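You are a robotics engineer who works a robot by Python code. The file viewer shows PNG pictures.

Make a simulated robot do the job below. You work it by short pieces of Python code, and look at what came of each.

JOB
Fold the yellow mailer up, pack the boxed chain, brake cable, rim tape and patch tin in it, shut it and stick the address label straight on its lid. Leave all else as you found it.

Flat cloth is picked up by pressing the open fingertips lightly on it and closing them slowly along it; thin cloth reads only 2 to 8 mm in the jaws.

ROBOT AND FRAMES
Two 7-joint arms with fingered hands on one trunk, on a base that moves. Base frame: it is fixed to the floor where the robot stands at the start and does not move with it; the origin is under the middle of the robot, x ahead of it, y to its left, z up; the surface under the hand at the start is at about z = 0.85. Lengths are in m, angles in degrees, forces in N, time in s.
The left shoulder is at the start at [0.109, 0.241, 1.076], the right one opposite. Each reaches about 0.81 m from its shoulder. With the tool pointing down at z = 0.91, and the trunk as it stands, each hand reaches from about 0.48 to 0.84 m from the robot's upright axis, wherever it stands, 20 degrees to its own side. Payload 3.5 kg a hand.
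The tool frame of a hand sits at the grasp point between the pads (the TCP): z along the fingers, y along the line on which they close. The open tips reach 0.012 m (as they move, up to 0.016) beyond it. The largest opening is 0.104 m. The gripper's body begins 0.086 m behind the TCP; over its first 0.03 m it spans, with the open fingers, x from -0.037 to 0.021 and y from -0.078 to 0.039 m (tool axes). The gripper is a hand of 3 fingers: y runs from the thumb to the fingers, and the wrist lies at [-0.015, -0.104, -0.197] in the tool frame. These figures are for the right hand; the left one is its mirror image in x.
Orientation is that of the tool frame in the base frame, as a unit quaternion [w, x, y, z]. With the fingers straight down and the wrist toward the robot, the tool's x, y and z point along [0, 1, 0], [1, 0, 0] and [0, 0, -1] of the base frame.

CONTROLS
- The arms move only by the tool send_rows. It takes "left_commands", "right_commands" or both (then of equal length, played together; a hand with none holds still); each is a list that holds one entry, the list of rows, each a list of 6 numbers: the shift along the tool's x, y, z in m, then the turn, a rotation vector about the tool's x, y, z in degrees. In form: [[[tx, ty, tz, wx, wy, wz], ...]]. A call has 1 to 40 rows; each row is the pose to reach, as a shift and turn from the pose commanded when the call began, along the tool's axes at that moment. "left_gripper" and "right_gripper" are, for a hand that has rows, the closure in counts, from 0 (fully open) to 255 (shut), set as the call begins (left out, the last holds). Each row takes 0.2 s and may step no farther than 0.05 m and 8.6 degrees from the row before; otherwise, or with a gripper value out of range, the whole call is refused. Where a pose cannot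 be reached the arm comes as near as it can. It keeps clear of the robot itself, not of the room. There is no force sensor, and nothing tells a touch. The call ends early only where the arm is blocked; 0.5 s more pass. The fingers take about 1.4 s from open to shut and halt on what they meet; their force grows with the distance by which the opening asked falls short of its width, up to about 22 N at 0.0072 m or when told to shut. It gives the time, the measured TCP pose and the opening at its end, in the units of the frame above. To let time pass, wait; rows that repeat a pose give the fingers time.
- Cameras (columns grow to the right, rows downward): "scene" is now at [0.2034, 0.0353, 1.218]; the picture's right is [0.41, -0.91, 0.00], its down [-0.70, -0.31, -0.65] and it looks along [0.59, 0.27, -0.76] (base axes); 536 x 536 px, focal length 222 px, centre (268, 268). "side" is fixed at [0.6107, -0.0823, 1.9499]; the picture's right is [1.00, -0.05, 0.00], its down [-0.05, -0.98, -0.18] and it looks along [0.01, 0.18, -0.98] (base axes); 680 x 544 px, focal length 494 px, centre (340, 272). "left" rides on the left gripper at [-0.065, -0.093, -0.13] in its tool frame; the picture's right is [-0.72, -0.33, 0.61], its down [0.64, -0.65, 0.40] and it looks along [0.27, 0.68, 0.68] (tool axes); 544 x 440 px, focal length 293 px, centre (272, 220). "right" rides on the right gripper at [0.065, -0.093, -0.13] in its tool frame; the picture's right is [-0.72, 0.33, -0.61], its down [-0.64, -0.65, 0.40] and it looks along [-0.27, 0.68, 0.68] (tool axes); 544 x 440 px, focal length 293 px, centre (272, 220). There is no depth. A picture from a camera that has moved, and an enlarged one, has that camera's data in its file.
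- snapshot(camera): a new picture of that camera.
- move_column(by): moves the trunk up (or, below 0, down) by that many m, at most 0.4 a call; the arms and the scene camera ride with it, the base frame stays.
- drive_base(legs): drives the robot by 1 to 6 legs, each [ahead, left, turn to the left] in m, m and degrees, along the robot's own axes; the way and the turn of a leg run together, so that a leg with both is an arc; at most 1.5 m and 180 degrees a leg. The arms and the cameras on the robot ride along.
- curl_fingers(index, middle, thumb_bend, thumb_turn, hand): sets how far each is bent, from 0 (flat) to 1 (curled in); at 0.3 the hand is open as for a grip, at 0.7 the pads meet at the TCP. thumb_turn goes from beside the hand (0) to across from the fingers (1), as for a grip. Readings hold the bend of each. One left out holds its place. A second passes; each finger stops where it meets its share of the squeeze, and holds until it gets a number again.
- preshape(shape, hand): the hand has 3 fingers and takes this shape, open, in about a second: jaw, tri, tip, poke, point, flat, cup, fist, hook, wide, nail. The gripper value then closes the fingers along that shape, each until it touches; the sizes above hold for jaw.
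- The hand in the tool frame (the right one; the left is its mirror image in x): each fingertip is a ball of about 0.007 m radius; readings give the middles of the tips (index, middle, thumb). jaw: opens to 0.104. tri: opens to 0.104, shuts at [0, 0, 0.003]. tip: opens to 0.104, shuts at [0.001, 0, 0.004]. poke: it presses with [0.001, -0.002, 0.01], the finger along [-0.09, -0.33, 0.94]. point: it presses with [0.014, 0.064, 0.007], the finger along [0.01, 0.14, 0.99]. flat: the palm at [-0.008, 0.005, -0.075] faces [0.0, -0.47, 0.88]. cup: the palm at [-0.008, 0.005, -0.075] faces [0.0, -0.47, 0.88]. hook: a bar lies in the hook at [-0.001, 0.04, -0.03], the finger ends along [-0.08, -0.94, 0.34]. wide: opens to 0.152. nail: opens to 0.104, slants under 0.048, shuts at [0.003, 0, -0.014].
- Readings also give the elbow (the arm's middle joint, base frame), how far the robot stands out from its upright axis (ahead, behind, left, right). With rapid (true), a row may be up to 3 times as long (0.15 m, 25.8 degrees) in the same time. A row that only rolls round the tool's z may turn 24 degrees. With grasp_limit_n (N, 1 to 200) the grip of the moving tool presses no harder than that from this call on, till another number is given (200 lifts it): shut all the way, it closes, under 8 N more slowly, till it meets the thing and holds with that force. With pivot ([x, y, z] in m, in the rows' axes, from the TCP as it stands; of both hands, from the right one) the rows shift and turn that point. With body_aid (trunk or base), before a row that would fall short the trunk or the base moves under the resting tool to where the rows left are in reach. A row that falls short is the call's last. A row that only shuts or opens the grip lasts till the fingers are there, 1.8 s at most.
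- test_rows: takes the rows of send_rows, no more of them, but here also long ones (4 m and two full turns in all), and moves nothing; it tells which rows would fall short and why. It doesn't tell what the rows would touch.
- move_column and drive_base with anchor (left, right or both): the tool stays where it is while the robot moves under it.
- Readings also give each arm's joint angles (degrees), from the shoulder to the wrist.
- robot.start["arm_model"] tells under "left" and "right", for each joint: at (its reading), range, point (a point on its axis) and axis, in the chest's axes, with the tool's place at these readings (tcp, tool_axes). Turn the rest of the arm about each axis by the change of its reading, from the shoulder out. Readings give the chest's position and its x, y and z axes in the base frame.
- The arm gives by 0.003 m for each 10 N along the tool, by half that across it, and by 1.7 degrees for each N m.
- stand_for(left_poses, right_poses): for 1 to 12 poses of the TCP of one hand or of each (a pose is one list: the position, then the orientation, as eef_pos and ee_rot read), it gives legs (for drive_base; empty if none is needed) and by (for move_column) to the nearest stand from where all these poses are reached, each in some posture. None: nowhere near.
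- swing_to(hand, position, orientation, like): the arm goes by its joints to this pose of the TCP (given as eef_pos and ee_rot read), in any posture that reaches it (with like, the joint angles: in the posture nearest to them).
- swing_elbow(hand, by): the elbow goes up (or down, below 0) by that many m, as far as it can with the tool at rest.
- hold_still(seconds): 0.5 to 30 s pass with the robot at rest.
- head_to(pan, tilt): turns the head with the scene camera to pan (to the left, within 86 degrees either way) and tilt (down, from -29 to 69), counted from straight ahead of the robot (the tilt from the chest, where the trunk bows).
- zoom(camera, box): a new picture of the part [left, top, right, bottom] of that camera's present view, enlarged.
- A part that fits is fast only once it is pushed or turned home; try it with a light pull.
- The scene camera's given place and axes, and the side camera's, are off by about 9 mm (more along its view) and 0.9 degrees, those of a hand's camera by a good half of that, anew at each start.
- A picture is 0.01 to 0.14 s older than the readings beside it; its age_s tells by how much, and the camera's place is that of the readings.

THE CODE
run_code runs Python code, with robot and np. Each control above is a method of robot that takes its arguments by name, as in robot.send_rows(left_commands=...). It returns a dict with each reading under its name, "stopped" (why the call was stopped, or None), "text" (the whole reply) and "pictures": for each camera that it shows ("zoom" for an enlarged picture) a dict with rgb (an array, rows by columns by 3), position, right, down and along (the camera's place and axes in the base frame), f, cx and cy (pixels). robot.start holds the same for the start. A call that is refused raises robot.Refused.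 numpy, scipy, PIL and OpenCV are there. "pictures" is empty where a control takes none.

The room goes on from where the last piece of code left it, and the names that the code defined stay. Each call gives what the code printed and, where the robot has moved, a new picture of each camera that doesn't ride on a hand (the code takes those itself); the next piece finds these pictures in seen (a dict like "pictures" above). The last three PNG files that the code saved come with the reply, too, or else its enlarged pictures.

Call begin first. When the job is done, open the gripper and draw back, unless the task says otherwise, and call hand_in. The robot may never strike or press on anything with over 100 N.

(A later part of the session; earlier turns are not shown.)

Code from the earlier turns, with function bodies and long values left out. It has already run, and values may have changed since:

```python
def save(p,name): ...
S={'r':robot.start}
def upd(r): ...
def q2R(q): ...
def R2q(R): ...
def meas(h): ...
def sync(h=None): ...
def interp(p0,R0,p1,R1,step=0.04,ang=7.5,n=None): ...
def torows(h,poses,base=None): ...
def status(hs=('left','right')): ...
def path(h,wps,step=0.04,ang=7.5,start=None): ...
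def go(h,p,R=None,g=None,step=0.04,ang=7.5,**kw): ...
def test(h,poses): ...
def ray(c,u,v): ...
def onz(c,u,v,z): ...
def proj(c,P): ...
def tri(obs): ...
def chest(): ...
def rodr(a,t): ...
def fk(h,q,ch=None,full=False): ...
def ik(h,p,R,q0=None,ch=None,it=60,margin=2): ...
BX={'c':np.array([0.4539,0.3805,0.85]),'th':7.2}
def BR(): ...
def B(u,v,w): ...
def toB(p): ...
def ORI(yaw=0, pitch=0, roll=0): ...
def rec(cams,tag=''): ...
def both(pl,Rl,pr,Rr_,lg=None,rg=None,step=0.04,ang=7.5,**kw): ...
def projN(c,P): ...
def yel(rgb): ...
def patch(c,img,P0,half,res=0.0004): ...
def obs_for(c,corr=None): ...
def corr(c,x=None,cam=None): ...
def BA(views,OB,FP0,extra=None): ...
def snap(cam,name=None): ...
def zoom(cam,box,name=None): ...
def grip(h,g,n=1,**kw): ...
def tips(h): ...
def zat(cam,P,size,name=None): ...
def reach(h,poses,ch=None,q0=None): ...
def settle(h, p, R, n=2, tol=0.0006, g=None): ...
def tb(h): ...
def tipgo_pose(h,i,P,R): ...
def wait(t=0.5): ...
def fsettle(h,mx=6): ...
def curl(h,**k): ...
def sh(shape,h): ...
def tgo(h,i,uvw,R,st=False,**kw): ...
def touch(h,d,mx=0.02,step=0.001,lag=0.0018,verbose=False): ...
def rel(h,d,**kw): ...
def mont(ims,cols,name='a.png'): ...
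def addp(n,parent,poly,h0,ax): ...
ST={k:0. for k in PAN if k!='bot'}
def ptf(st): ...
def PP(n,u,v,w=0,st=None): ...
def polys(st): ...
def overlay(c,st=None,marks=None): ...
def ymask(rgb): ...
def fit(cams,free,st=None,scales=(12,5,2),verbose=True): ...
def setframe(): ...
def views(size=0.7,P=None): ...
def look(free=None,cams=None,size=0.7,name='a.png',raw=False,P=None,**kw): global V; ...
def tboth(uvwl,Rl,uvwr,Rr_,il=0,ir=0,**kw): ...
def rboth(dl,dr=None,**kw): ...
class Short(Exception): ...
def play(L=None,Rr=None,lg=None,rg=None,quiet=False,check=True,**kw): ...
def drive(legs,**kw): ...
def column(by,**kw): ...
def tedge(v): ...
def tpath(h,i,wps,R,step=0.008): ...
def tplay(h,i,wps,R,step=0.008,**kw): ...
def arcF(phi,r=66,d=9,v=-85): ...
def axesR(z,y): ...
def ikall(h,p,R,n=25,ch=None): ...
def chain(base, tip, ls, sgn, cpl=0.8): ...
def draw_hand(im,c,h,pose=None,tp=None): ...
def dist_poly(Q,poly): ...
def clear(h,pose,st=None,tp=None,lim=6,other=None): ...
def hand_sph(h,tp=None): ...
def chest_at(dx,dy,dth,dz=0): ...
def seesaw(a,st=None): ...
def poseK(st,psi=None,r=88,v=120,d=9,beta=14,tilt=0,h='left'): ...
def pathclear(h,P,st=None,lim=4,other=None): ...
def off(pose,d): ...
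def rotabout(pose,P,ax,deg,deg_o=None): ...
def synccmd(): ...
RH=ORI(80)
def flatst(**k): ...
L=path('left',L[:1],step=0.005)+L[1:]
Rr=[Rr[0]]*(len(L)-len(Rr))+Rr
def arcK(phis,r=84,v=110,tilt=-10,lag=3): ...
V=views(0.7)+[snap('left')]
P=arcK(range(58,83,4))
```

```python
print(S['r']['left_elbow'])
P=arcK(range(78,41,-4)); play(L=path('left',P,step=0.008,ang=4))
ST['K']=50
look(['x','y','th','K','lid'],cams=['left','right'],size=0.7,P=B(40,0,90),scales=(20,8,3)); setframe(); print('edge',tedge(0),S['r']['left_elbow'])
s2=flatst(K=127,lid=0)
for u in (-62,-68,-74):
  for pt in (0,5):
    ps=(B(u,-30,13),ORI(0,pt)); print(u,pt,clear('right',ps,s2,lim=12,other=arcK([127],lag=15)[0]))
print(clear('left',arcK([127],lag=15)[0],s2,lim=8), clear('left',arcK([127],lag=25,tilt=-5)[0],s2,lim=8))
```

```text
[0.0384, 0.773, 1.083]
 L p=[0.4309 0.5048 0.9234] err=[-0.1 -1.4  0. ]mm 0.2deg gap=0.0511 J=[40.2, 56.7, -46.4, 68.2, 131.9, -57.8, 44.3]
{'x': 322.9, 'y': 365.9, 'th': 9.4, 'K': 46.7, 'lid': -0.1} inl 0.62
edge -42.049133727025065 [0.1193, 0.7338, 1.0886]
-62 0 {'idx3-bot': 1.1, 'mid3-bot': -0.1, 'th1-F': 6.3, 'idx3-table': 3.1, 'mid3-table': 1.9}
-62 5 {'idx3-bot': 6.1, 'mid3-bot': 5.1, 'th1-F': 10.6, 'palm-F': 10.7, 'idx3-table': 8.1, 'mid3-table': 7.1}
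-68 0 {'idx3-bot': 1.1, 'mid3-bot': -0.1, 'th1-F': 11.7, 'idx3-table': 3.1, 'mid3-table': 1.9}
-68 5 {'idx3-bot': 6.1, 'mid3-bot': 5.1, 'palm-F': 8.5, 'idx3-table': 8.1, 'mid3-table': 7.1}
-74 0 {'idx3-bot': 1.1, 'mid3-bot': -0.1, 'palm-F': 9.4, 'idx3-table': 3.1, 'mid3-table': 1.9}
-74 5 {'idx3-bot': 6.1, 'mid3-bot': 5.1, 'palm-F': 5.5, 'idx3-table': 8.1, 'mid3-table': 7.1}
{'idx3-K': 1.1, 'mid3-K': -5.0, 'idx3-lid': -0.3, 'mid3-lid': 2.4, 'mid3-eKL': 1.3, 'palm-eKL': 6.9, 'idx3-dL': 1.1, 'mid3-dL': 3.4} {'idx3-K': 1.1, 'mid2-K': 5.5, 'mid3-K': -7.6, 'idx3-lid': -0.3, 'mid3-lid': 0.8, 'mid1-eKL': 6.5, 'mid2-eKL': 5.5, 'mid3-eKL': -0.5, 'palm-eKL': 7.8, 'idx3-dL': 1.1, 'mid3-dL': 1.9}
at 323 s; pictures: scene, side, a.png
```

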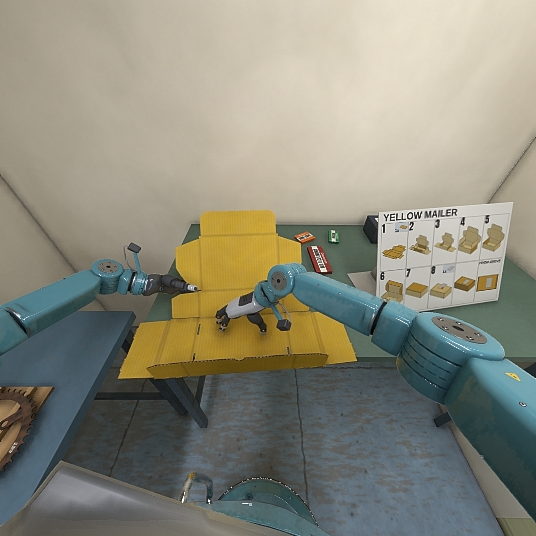

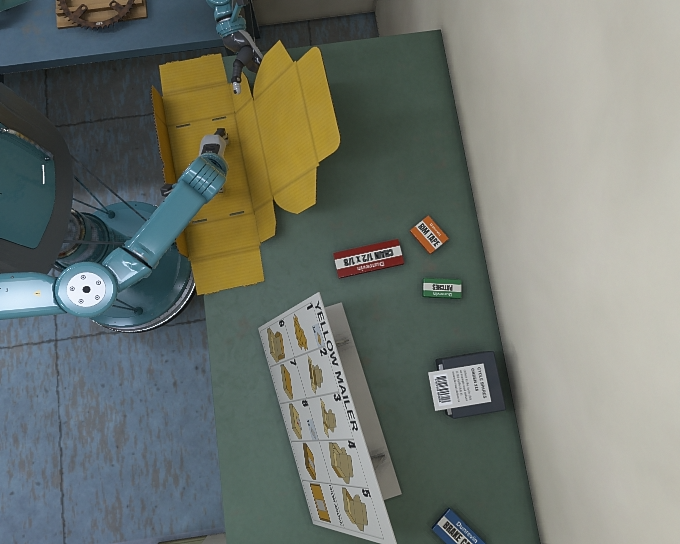

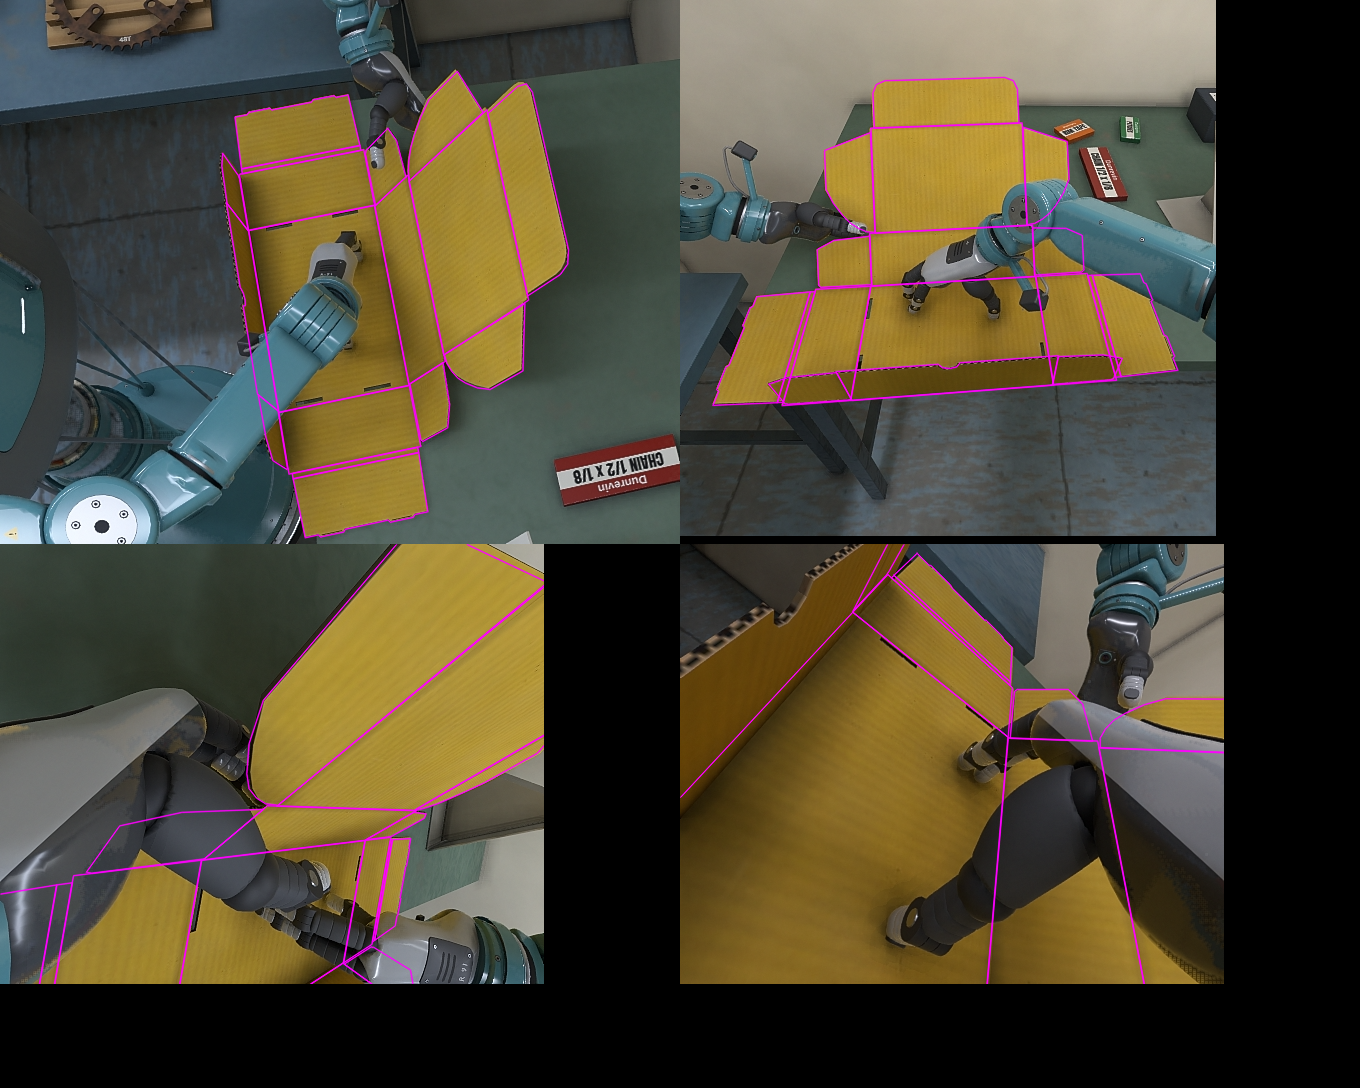

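```python
rel('right',(0,0,30),step=0.01); go('right',B(0,0,135),ORI(60))
P=path('right',[(B(-66,0,135),ORI(5)),(B(-66,0,30),ORI(5))],step=0.03); print(pathclear('right',P,lim=8),test('right',P))
play(Rr=P); go('right',B(-66,0,16),step=0.005); go('right',B(-66,0,5),step=0.003)
P=[arcK([a],lag=3+max(0,a-90)*0.25)[0] for a in range(46,129,4)]
print(test('left',path('left',P,step=0.008,ang=4)[:40]))
for p_ in P[-9::4]: print(np.round(toB(p_[0]+p_[1]@[0.015,-0.104,-0.197])),reach('left',[p_]))
look(['x','y','th','K','lid'],cams=['left','right'],size=0.7,P=B(40,0,90)); setframe()
```

```text
R p=[0.351  0.3684 0.8866] err=[-1.  -0.5  0.6]mm 0.1deg gap=0.1012 J=[74.9, -4.0, -86.1, 59.7, 92.0, -53.6, -40.6]
 R p=[0.3232 0.365  0.9856] err=[ 0.3 -0.9  0.6]mm 0.4deg gap=0.1012 J=[88.2, 4.7, -89.3, 88.2, 76.7, -53.2, 8.4]
{} every row is in reach
right fingertips at the last pose, as now bent (base frame): [[0.311, 0.375, 0.877], [0.316, 0.359, 0.876], [0.199, 0.34, 0.878]]
 R p=[0.2575 0.3541 0.8802] err=[-0.3 -1.   0.2]mm 0.3deg gap=0.1012 J=[69.1, -1.3, -97.0, 102.8, 25.3, -86.8, 84.6]
 R p=[0.2573 0.3555 0.8659] err=[-0.5  0.4 -0.1]mm 0.3deg gap=0.1012 J=[67.6, -1.3, -98.2, 101.4, 23.7, -85.2, 84.9]
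 R p=[0.2589 0.3557 0.861 ] err=[1.1 0.6 6. ]mm 1.7deg gap=0.1016 J=[66.9, -1.4, -99.0, 101.1, 21.2, -84.8, 85.8]
every row is in reach
left fingertips at the last pose, as now bent (base frame): [[0.345, 0.481, 0.926], [0.351, 0.486, 0.911], [0.286, 0.485, 0.897]]
[-13. 330. 120.] (np.float64(0.0), array([ -3.,  58., -12.,  98., 146., -31., -16.]), array([-252.,  444.,  211.]))
[-41. 330.  96.] (np.float64(0.0), array([-11.,  49.,  -4.,  99., 145., -34., -32.]), array([-289.,  429.,  181.]))
[-63. 330.  65.] (np.float64(0.0), array([-14.,  39.,   2.,  97., 143., -42., -47.]), array([-320.,  402.,  151.]))
{'x': 323.5, 'y': 365.8, 'th': 9.4, 'K': 47.5, 'lid': -1.1} inl 0.64
at 332 s; pictures: scene, side, a.png
```

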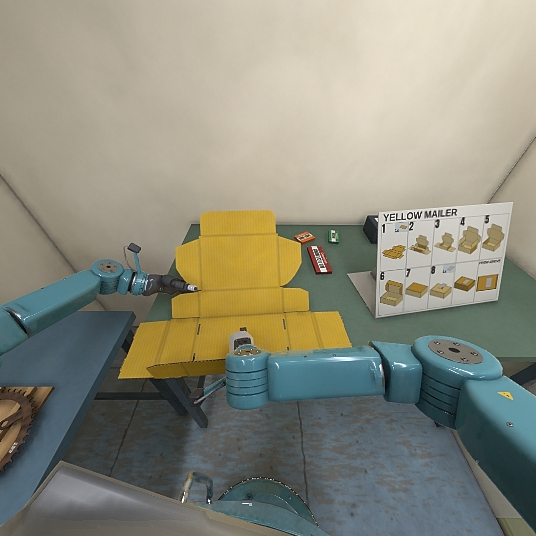

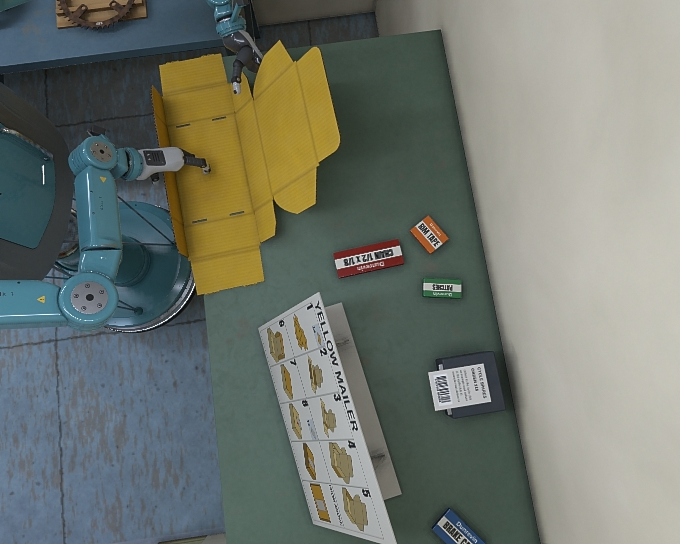

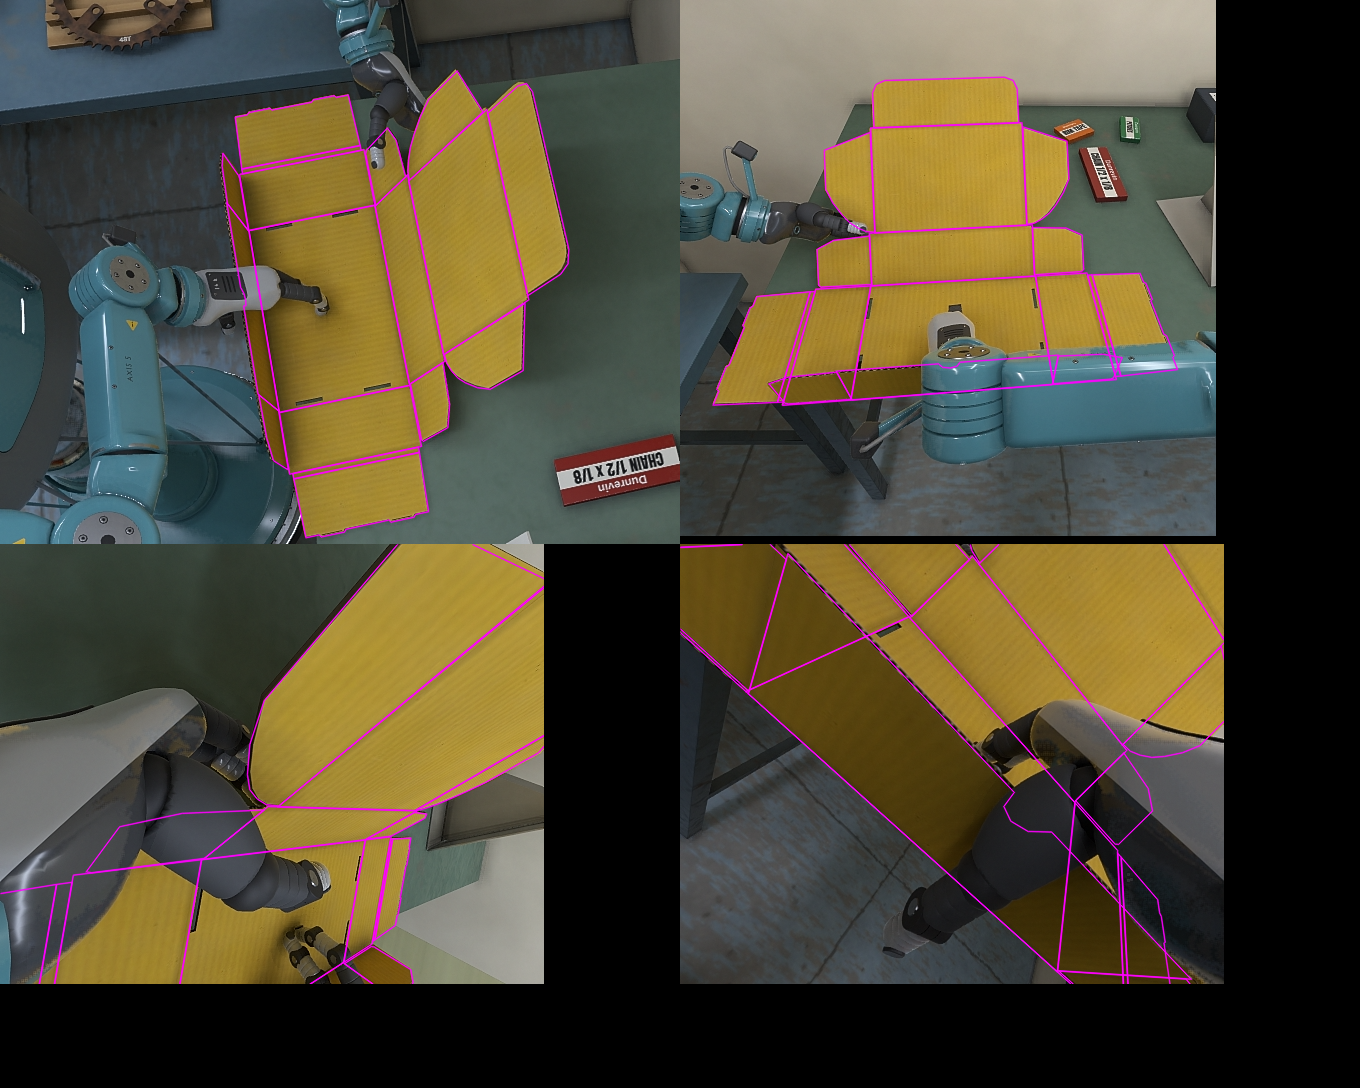

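```python
def pK(a,extra=0):
    lag=3+max(0,a-90)*0.55
    return poseK(flatst(K=a,lid=0),a-lag,v=108,r=84,d=9+extra+max(0,lag-4)*0.33,tilt=-10)
print(clear('left',pK(124),flatst(K=124,lid=0),lim=5), np.round(toB(pK(124)[0]+pK(124)[1]@[0.015,-0.104,-0.197])))
play(L=path('left',[pK(a) for a in range(48,101,4)],step=0.008,ang=4.5))
ST['K']=98; V=views(0.7,B(40,0,90))+[snap('left'),snap('right')]; ST.update(fit(V,['x','y','th','K','lid'])); setframe(); status()
play(L=path('left',[pK(a) for a in range(102,124,3)],step=0.005,ang=3))
ST['K']=120
look(['x','y','th','K','lid'],cams=['left','right'],size=0.7,P=B(40,0,90),name='b.png'); status(); print(S['r']['left_elbow'])
play(L=path('left',[pK(a) for a in range(120,77,-4)],step=0.008,ang=4.5))
ST['K']=87
look(['x','y','th','K','lid'],cams=['left','right'],size=0.7,P=B(40,0,90)); setframe()
```

```text
{'mid3-K': -0.9, 'mid3-lid': 3.7, 'mid3-eKL': 4.9, 'mid3-dL': 4.9} [-56. 328.  91.]
 L p=[0.3524 0.4915 0.9322] err=[ 1.   0.8 -0.2]mm 0.6deg gap=0.0503 J=[-6.8, 54.4, -7.5, 99.1, 140.7, -31.7, -14.9]
{'x': 325.1, 'y': 366.9, 'th': 9.7, 'K': 99.2, 'lid': -1.0} inl 0.57
 L p=[0.3524 0.4915 0.9322] err=[ 1.   0.8 -0.2]mm 0.6deg gap=0.0503 J=[-6.8, 54.4, -7.5, 99.1, 140.7, -31.7, -14.9]
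 R p=[0.257  0.3568 0.8623] err=[-0.8  1.7  7.3]mm 1.9deg gap=0.103 J=[66.9, -1.3, -99.1, 101.4, 21.0, -84.9, 85.9]
 L p=[0.3237 0.4881 0.9216] err=[-1.1  0.9  0.8]mm 0.4deg gap=0.0511 J=[-14.0, 45.6, 0.5, 100.9, 139.1, -35.4, -28.8]
{'x': 325.3, 'y': 367.8, 'th': 9.7, 'K': 121.0, 'lid': -2.1} inl 0.55
 L p=[0.3237 0.4881 0.9216] err=[-1.1  0.9  0.8]mm 0.4deg gap=0.0511 J=[-14.0, 45.6, 0.5, 100.9, 139.1, -35.4, -28.8]
 R p=[0.2575 0.3565 0.8622] err=[-0.3  1.4  7.2]mm 1.9deg gap=0.103 J=[66.9, -1.3, -99.0, 101.3, 21.0, -84.8, 85.8]
[-0.0477, 0.7299, 1.0218]
 L p=[0.3789 0.4968 0.9381] err=[-0.7  0.2  1.3]mm 0.2deg gap=0.0504 J=[6.3, 61.0, -19.7, 94.0, 138.3, -33.5, 5.6]
{'x': 324.9, 'y': 367.4, 'th': 9.7, 'K': 80.2, 'lid': -1.2} inl 0.62
at 340 s; pictures: scene, side, b.png, a.png
```

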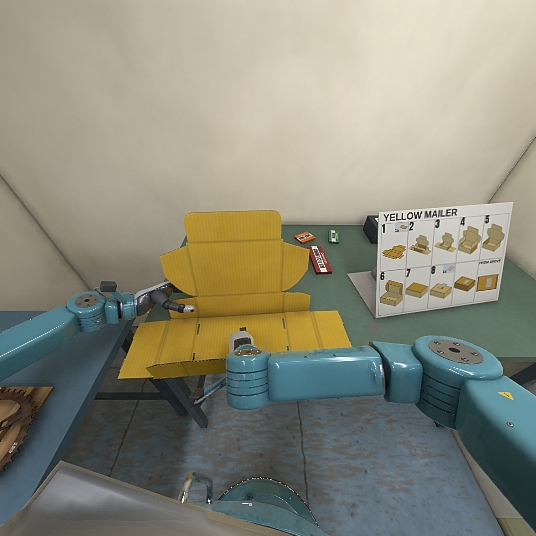

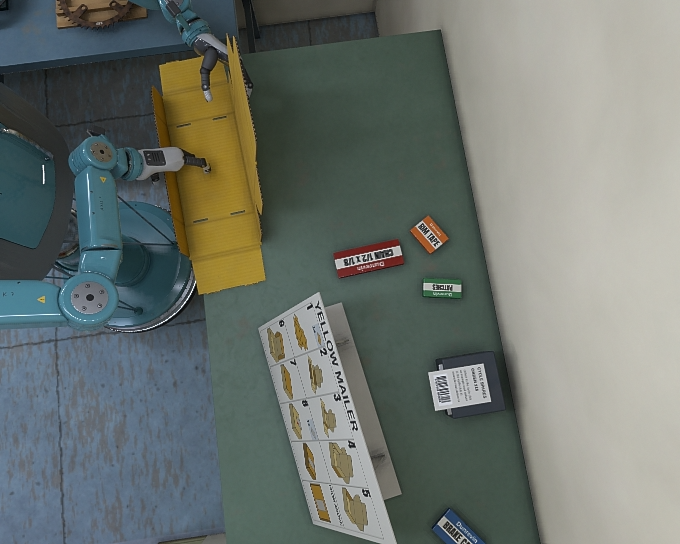

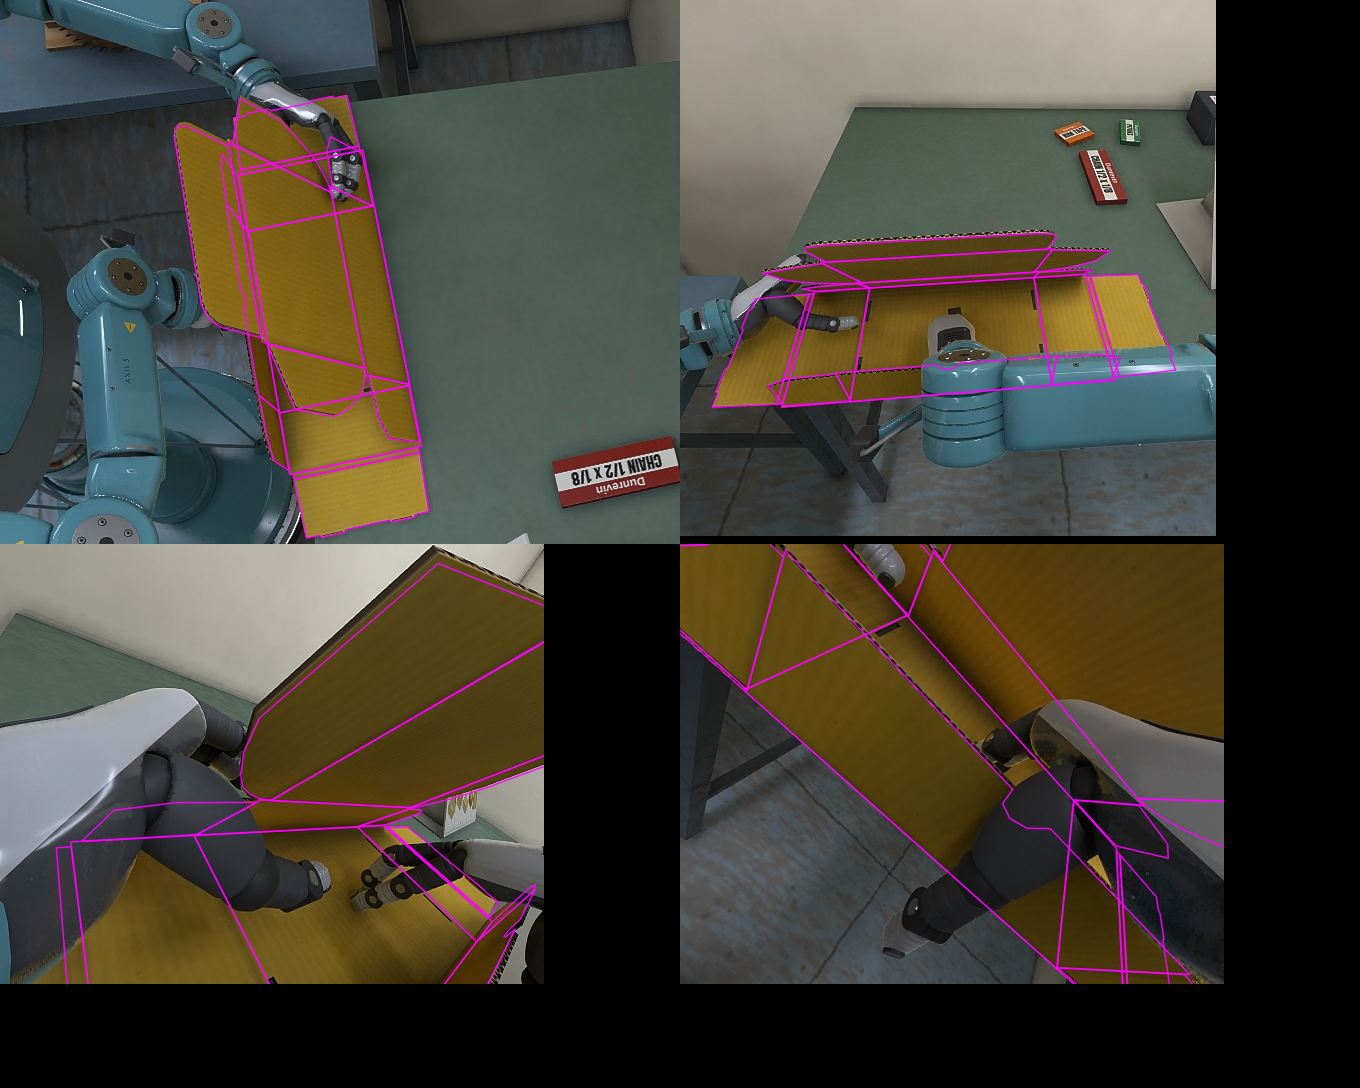

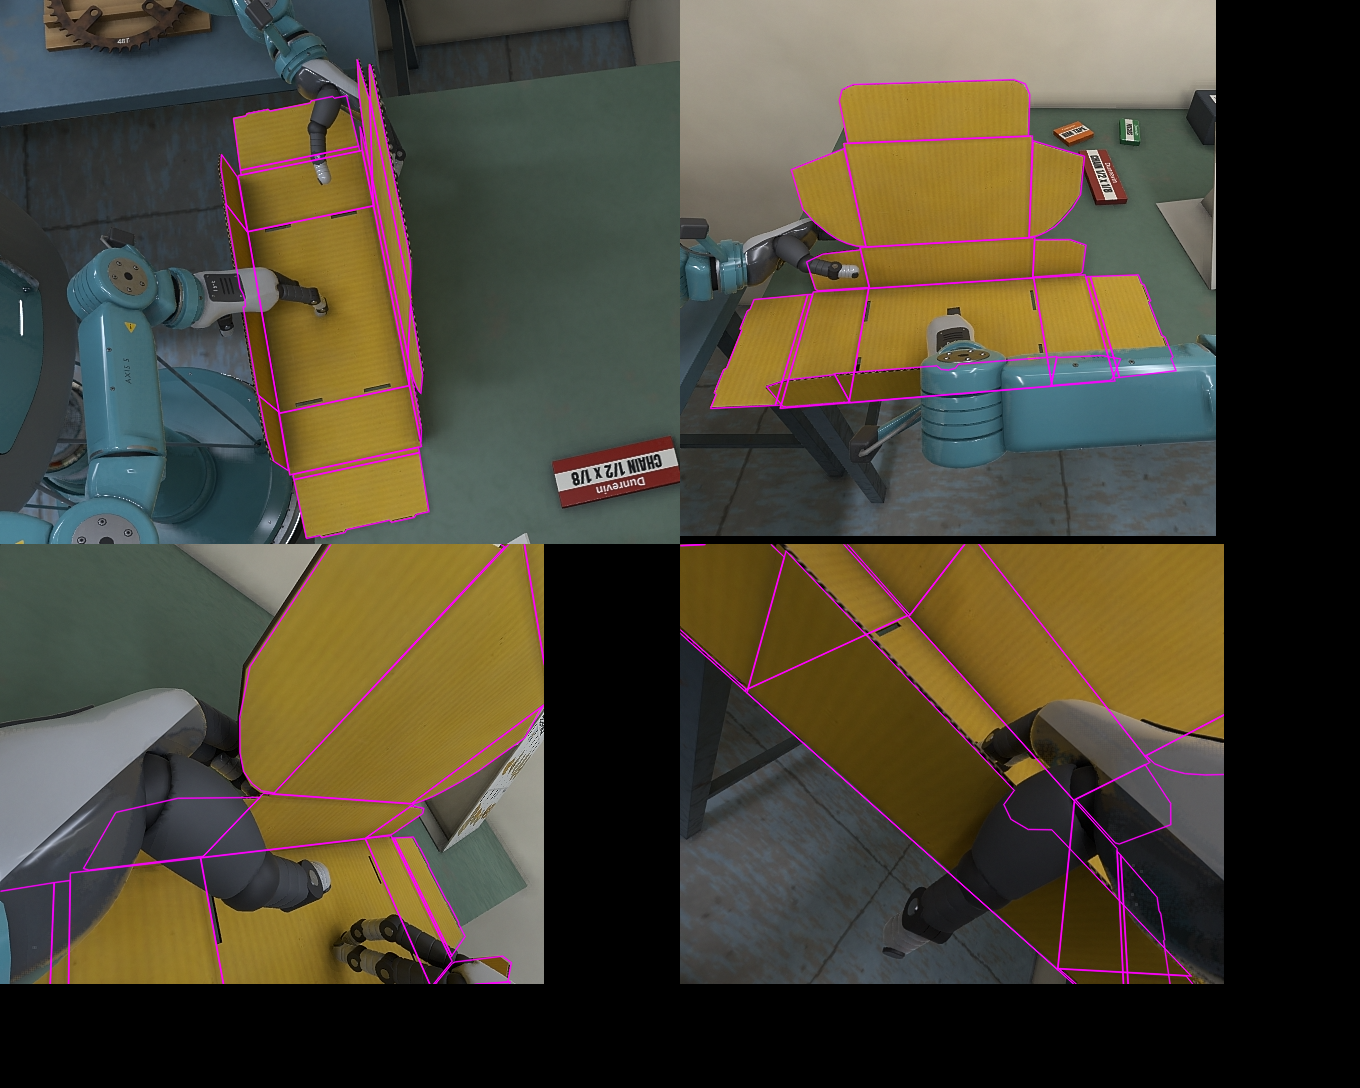

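```python
def measK(guess,free=('x','y','th','K','lid')):
    global V
    ST['K']=guess; V=views(0.7,B(40,0,90))+[snap('left'),snap('right')]; ST.update(fit(V,list(free)))
play(L=path('left',[pK(a) for a in (76,72,68)],step=0.008,ang=4.5),quiet=True); wait(1); measK(78); setframe()
play(L=path('left',[pK(a) for a in list(range(72,121,4))+[123]],step=0.008,ang=4.5),quiet=True); measK(121); wait(8); measK(121)
play(L=path('left',[pK(a) for a in range(120,67,-4)],step=0.008,ang=4.5),quiet=True); wait(1); measK(82); wait(10); measK(82)
```

```text
{'x': 324.8, 'y': 367.0, 'th': 9.7, 'K': 74.8, 'lid': -1.3} inl 0.64
{'x': 324.5, 'y': 367.6, 'th': 9.8, 'K': 120.6, 'lid': -1.7} inl 0.59
{'x': 324.5, 'y': 367.7, 'th': 9.8, 'K': 122.1, 'lid': -1.5} inl 0.59
{'x': 324.8, 'y': 367.1, 'th': 9.8, 'K': 92.7, 'lid': -0.9} inl 0.68
{'x': 324.8, 'y': 367.1, 'th': 9.8, 'K': 92.5, 'lid': -0.7} inl 0.68
at 368 s; pictures: scene, side, 761_zoom.png, 766_zoom.png, 768_zoom.png
```

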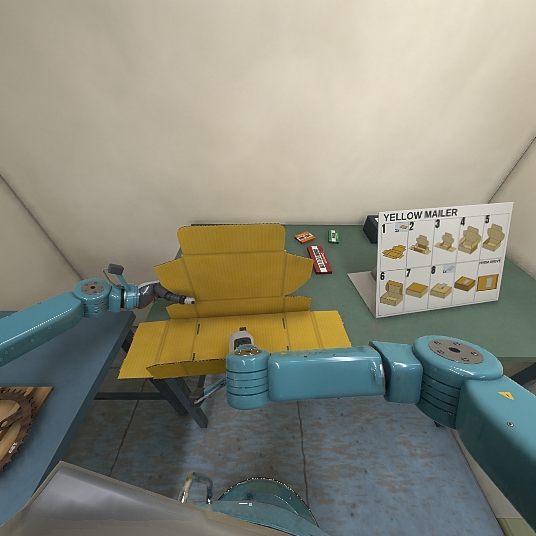

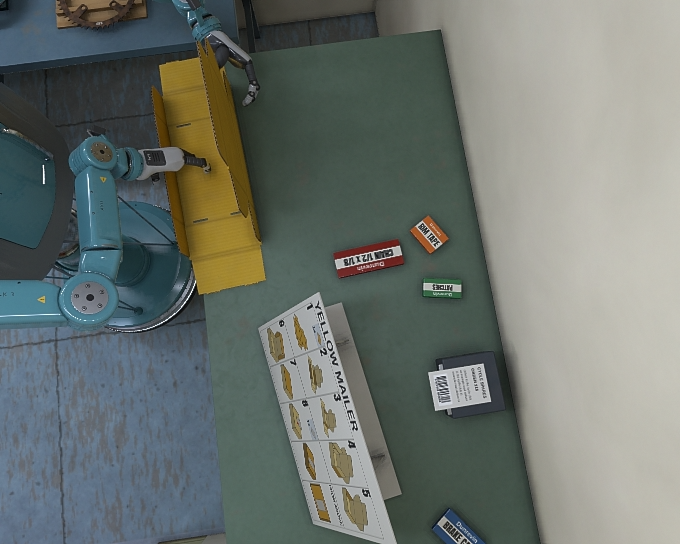

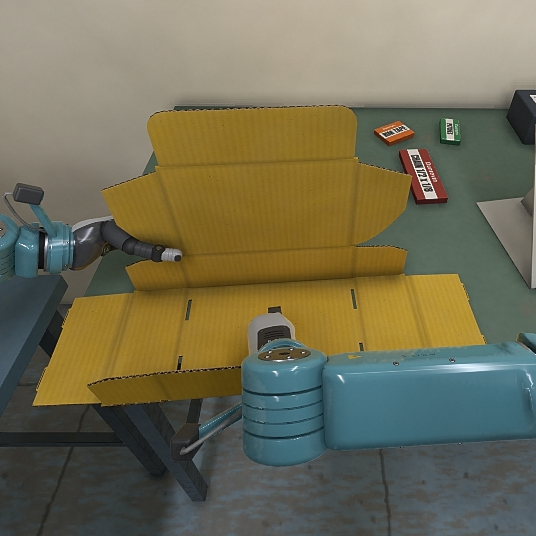

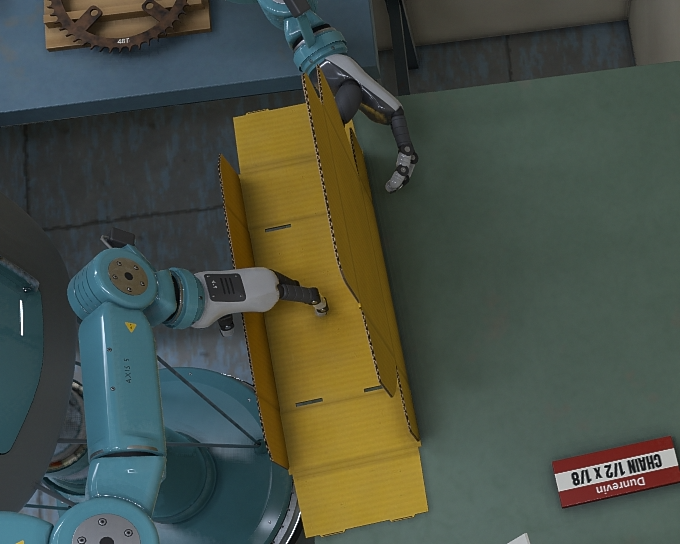

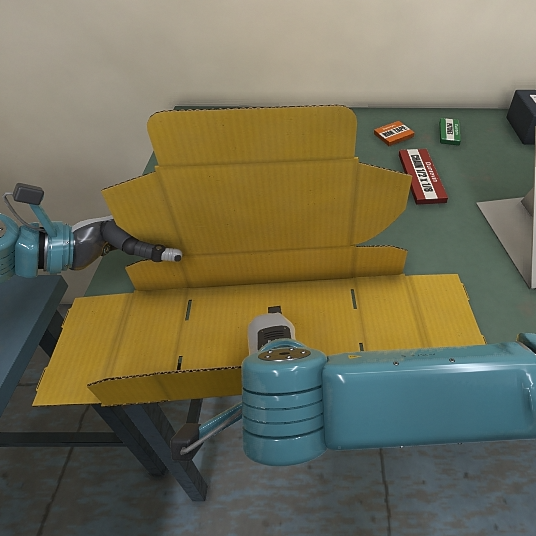

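```python
setframe()
def pKt(a,d=8):
    s2=flatst(K=a,lid=0); f=np.radians(a+2); b=np.radians(14)
    n=np.array([np.sin(f),0,-np.cos(f)]); rr=np.array([np.cos(f),0,np.sin(f)])
    return tipgo_pose('left',2,PP('K',83+76,106,d,s2),axesR(np.array([0,-1,0])*np.cos(b)-rr*np.sin(b)+n*0.08,n))
for a in (92,75,60): print(a,clear('left',pKt(a),flatst(K=a,lid=0),lim=6))
play(L=path('left',[pKt(96)]+[pKt(a) for a in range(92,61,-4)]+[pKt(62)],step=0.008,ang=4.5),quiet=True); measK(62); wait(3)
play(L=path('left',[pKt(a) for a in range(66,101,4)],step=0.008,ang=4.5),quiet=True); wait(1); measK(90)
mont([overlay(v) for v in V[:2]],2)
```

```text
92 {'th3-K': 0.5, 'th3-lid': 1.0, 'th3-dL': 4.1}
75 {'th3-K': 0.5, 'th3-lid': 1.0, 'th3-dL': 4.1}
60 {'th3-K': 0.5, 'th3-lid': 1.0, 'th3-dL': 4.1}
{'x': 324.0, 'y': 367.0, 'th': 9.7, 'K': 63.4, 'lid': -0.6} inl 0.62
{'x': 324.4, 'y': 366.9, 'th': 9.8, 'K': 76.1, 'lid': -1.0} inl 0.59
at 378 s; pictures: scene, side, a.png
```

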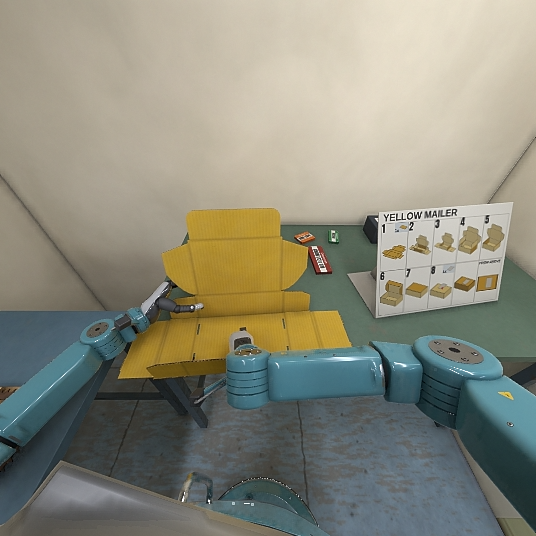

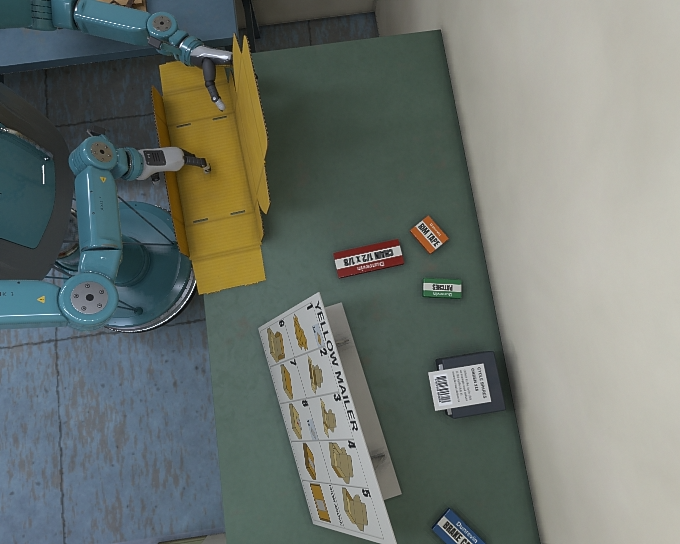

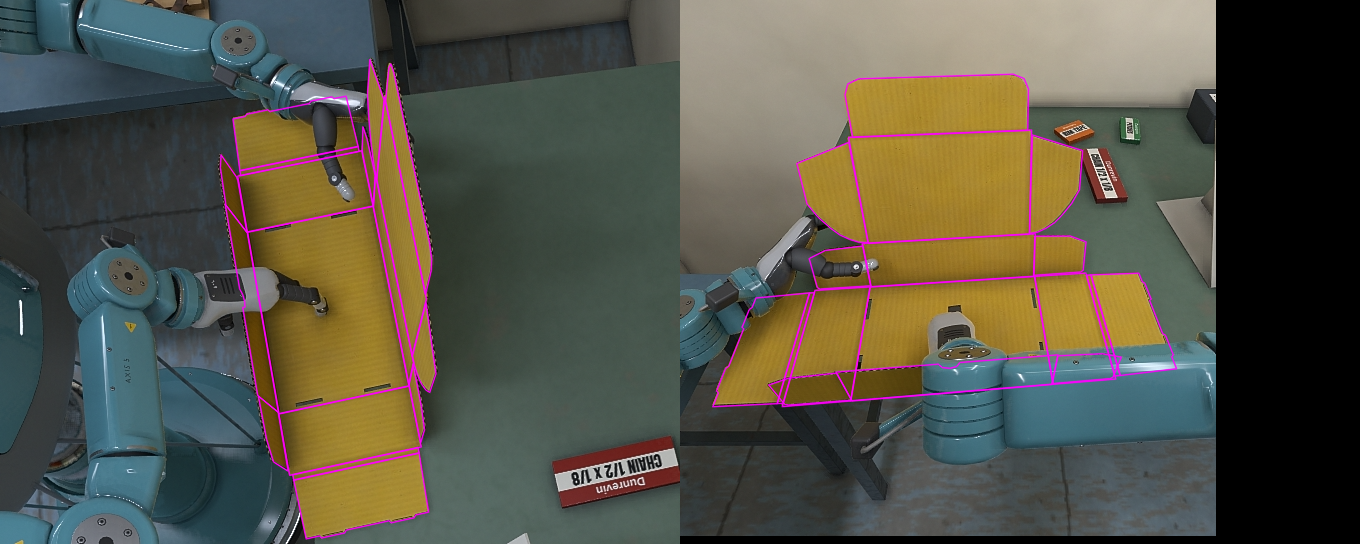

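```python
play(L=path('left',[pK(74)]+[pK(a) for a in list(range(78,119,4))+[119.3]],step=0.008,ang=4.5),quiet=True); wait(9); measK(118)
play(L=path('left',[pK(a) for a in range(116,74,-4)],step=0.008,ang=4.5),quiet=True); wait(1); measK(89,('x','y','th','K','lid','F')); setframe()
mont([overlay(v) for v in V[:2]],2); print(S['r']['left_elbow'])
```

```text
{'x': 324.5, 'y': 367.5, 'th': 9.8, 'K': 117.8, 'lid': -0.8} inl 0.57
{'x': 324.9, 'y': 367.2, 'th': 9.8, 'K': 91.7, 'lid': -0.5, 'F': 89.4} inl 0.69
[0.0391, 0.7673, 1.082]
at 395 s; pictures: scene, side, a.png
```

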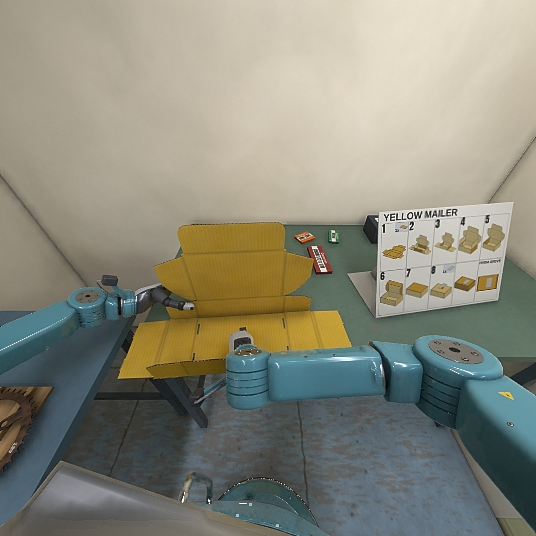

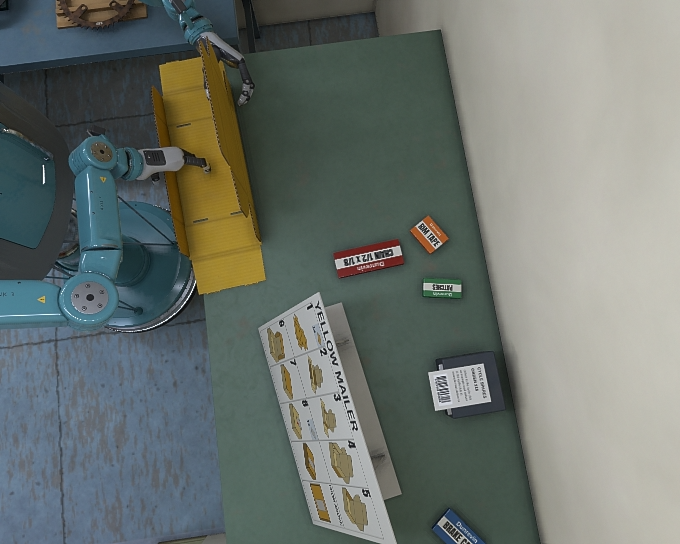

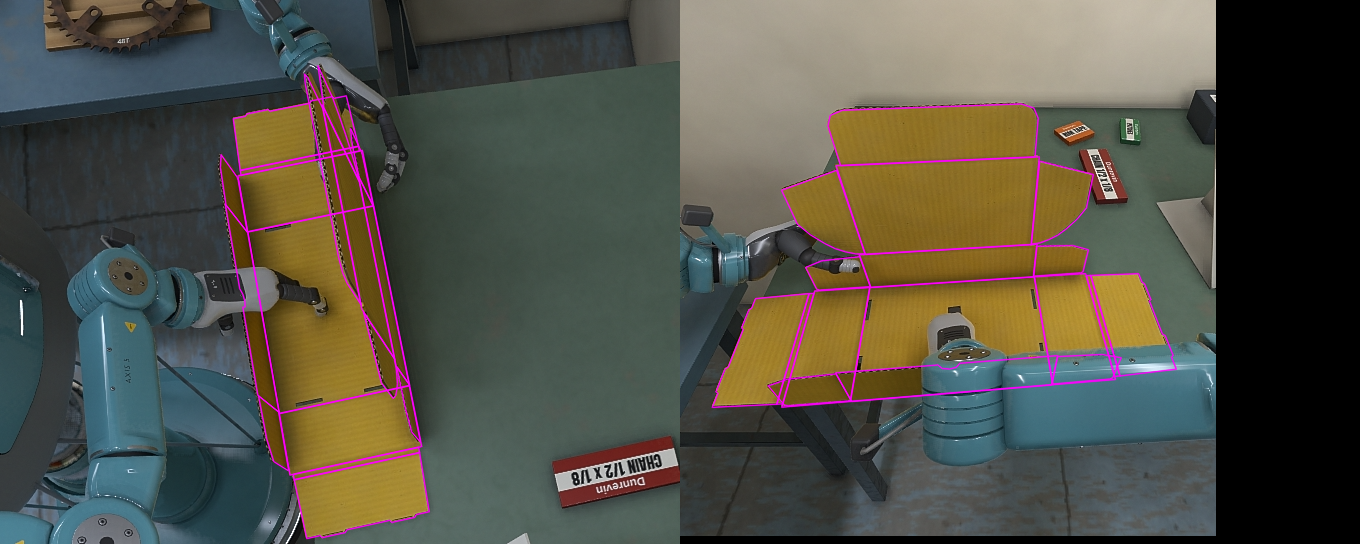

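```python
play(L=path('left',[pKt(a) for a in (96,92,88,84,80,76)],step=0.008,ang=4.5),quiet=True); wait(3); measK(77)
play(L=path('left',[pKt(a) for a in (80,84,88,92,96)],step=0.008,ang=4.5),quiet=True); wait(1); measK(89,('x','y','th','K','lid','F')); setframe()
mont([overlay(v) for v in V[:2]],2)
```

```text
{'x': 324.2, 'y': 367.0, 'th': 9.7, 'K': 75.4, 'lid': -0.5} inl 0.63
{'x': 324.1, 'y': 367.0, 'th': 9.7, 'K': 77.7, 'lid': -0.5, 'F': 90.1} inl 0.6
at 404 s; pictures: scene, side, a.png
```

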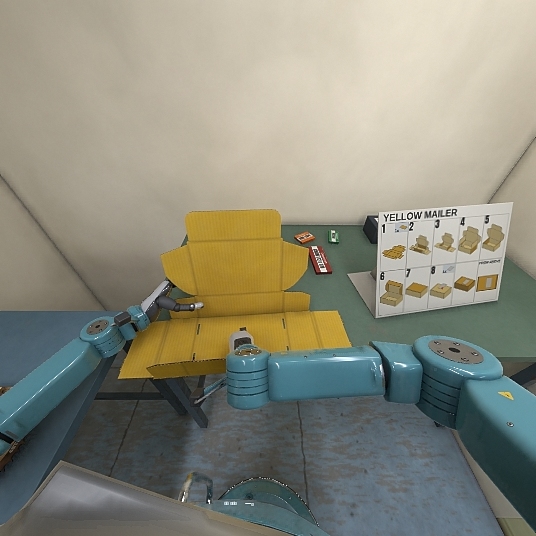

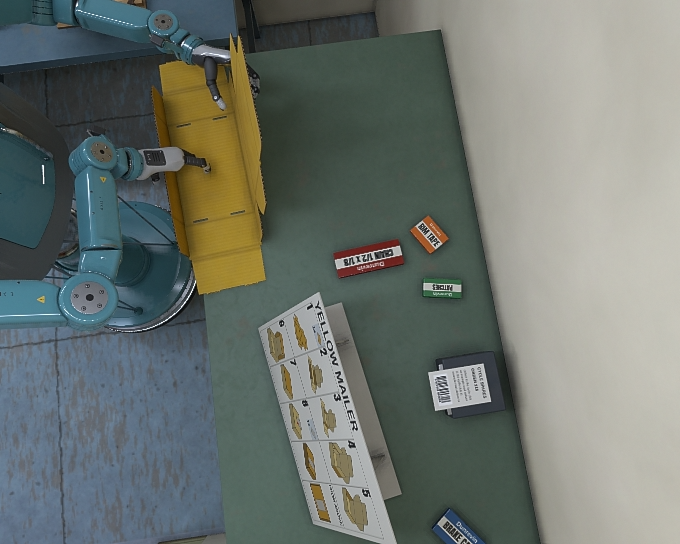

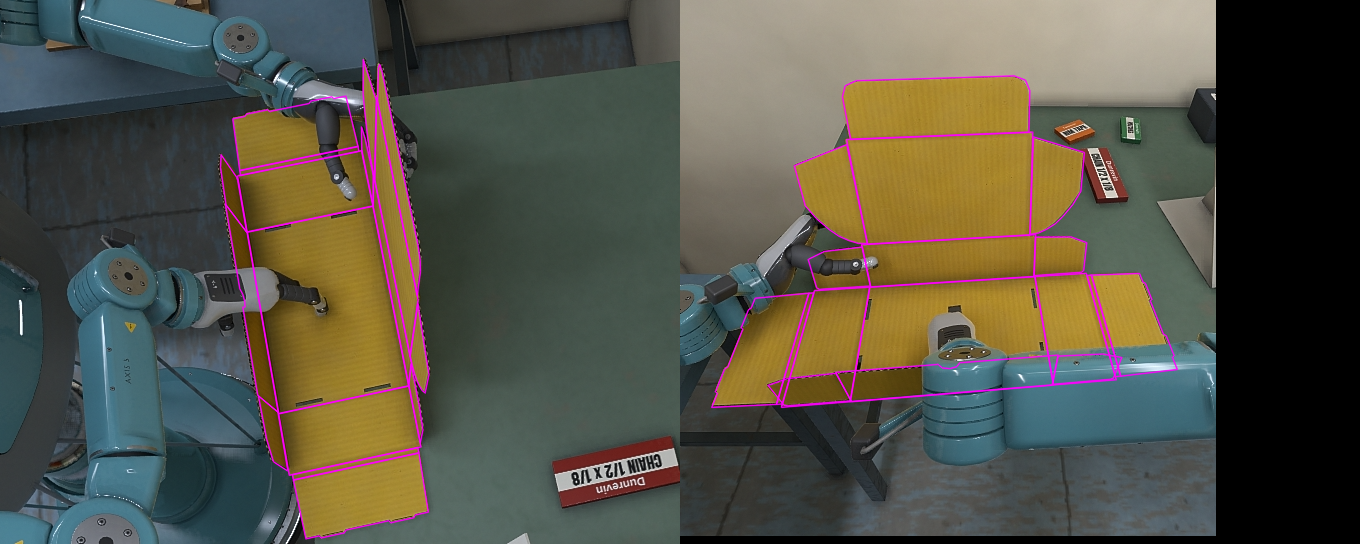

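```python
play(L=path('left',[pK(a) for a in (74,78,82,85,88,90.5)],step=0.006,ang=4),quiet=True); measK(89)
play(L=path('left',[pK(a) for a in (86,82,78)],step=0.008,ang=4.5),quiet=True); wait(2); measK(89,('x','y','th','K','lid','F')); setframe()
mont([overlay(v) for v in V[:2]],2)
```

```text
{'x': 324.6, 'y': 367.4, 'th': 9.7, 'K': 92.0, 'lid': -1.0} inl 0.62
{'x': 324.9, 'y': 367.5, 'th': 9.7, 'K': 92.3, 'lid': -0.8, 'F': 89.4} inl 0.68
at 410 s; pictures: scene, side, a.png
```

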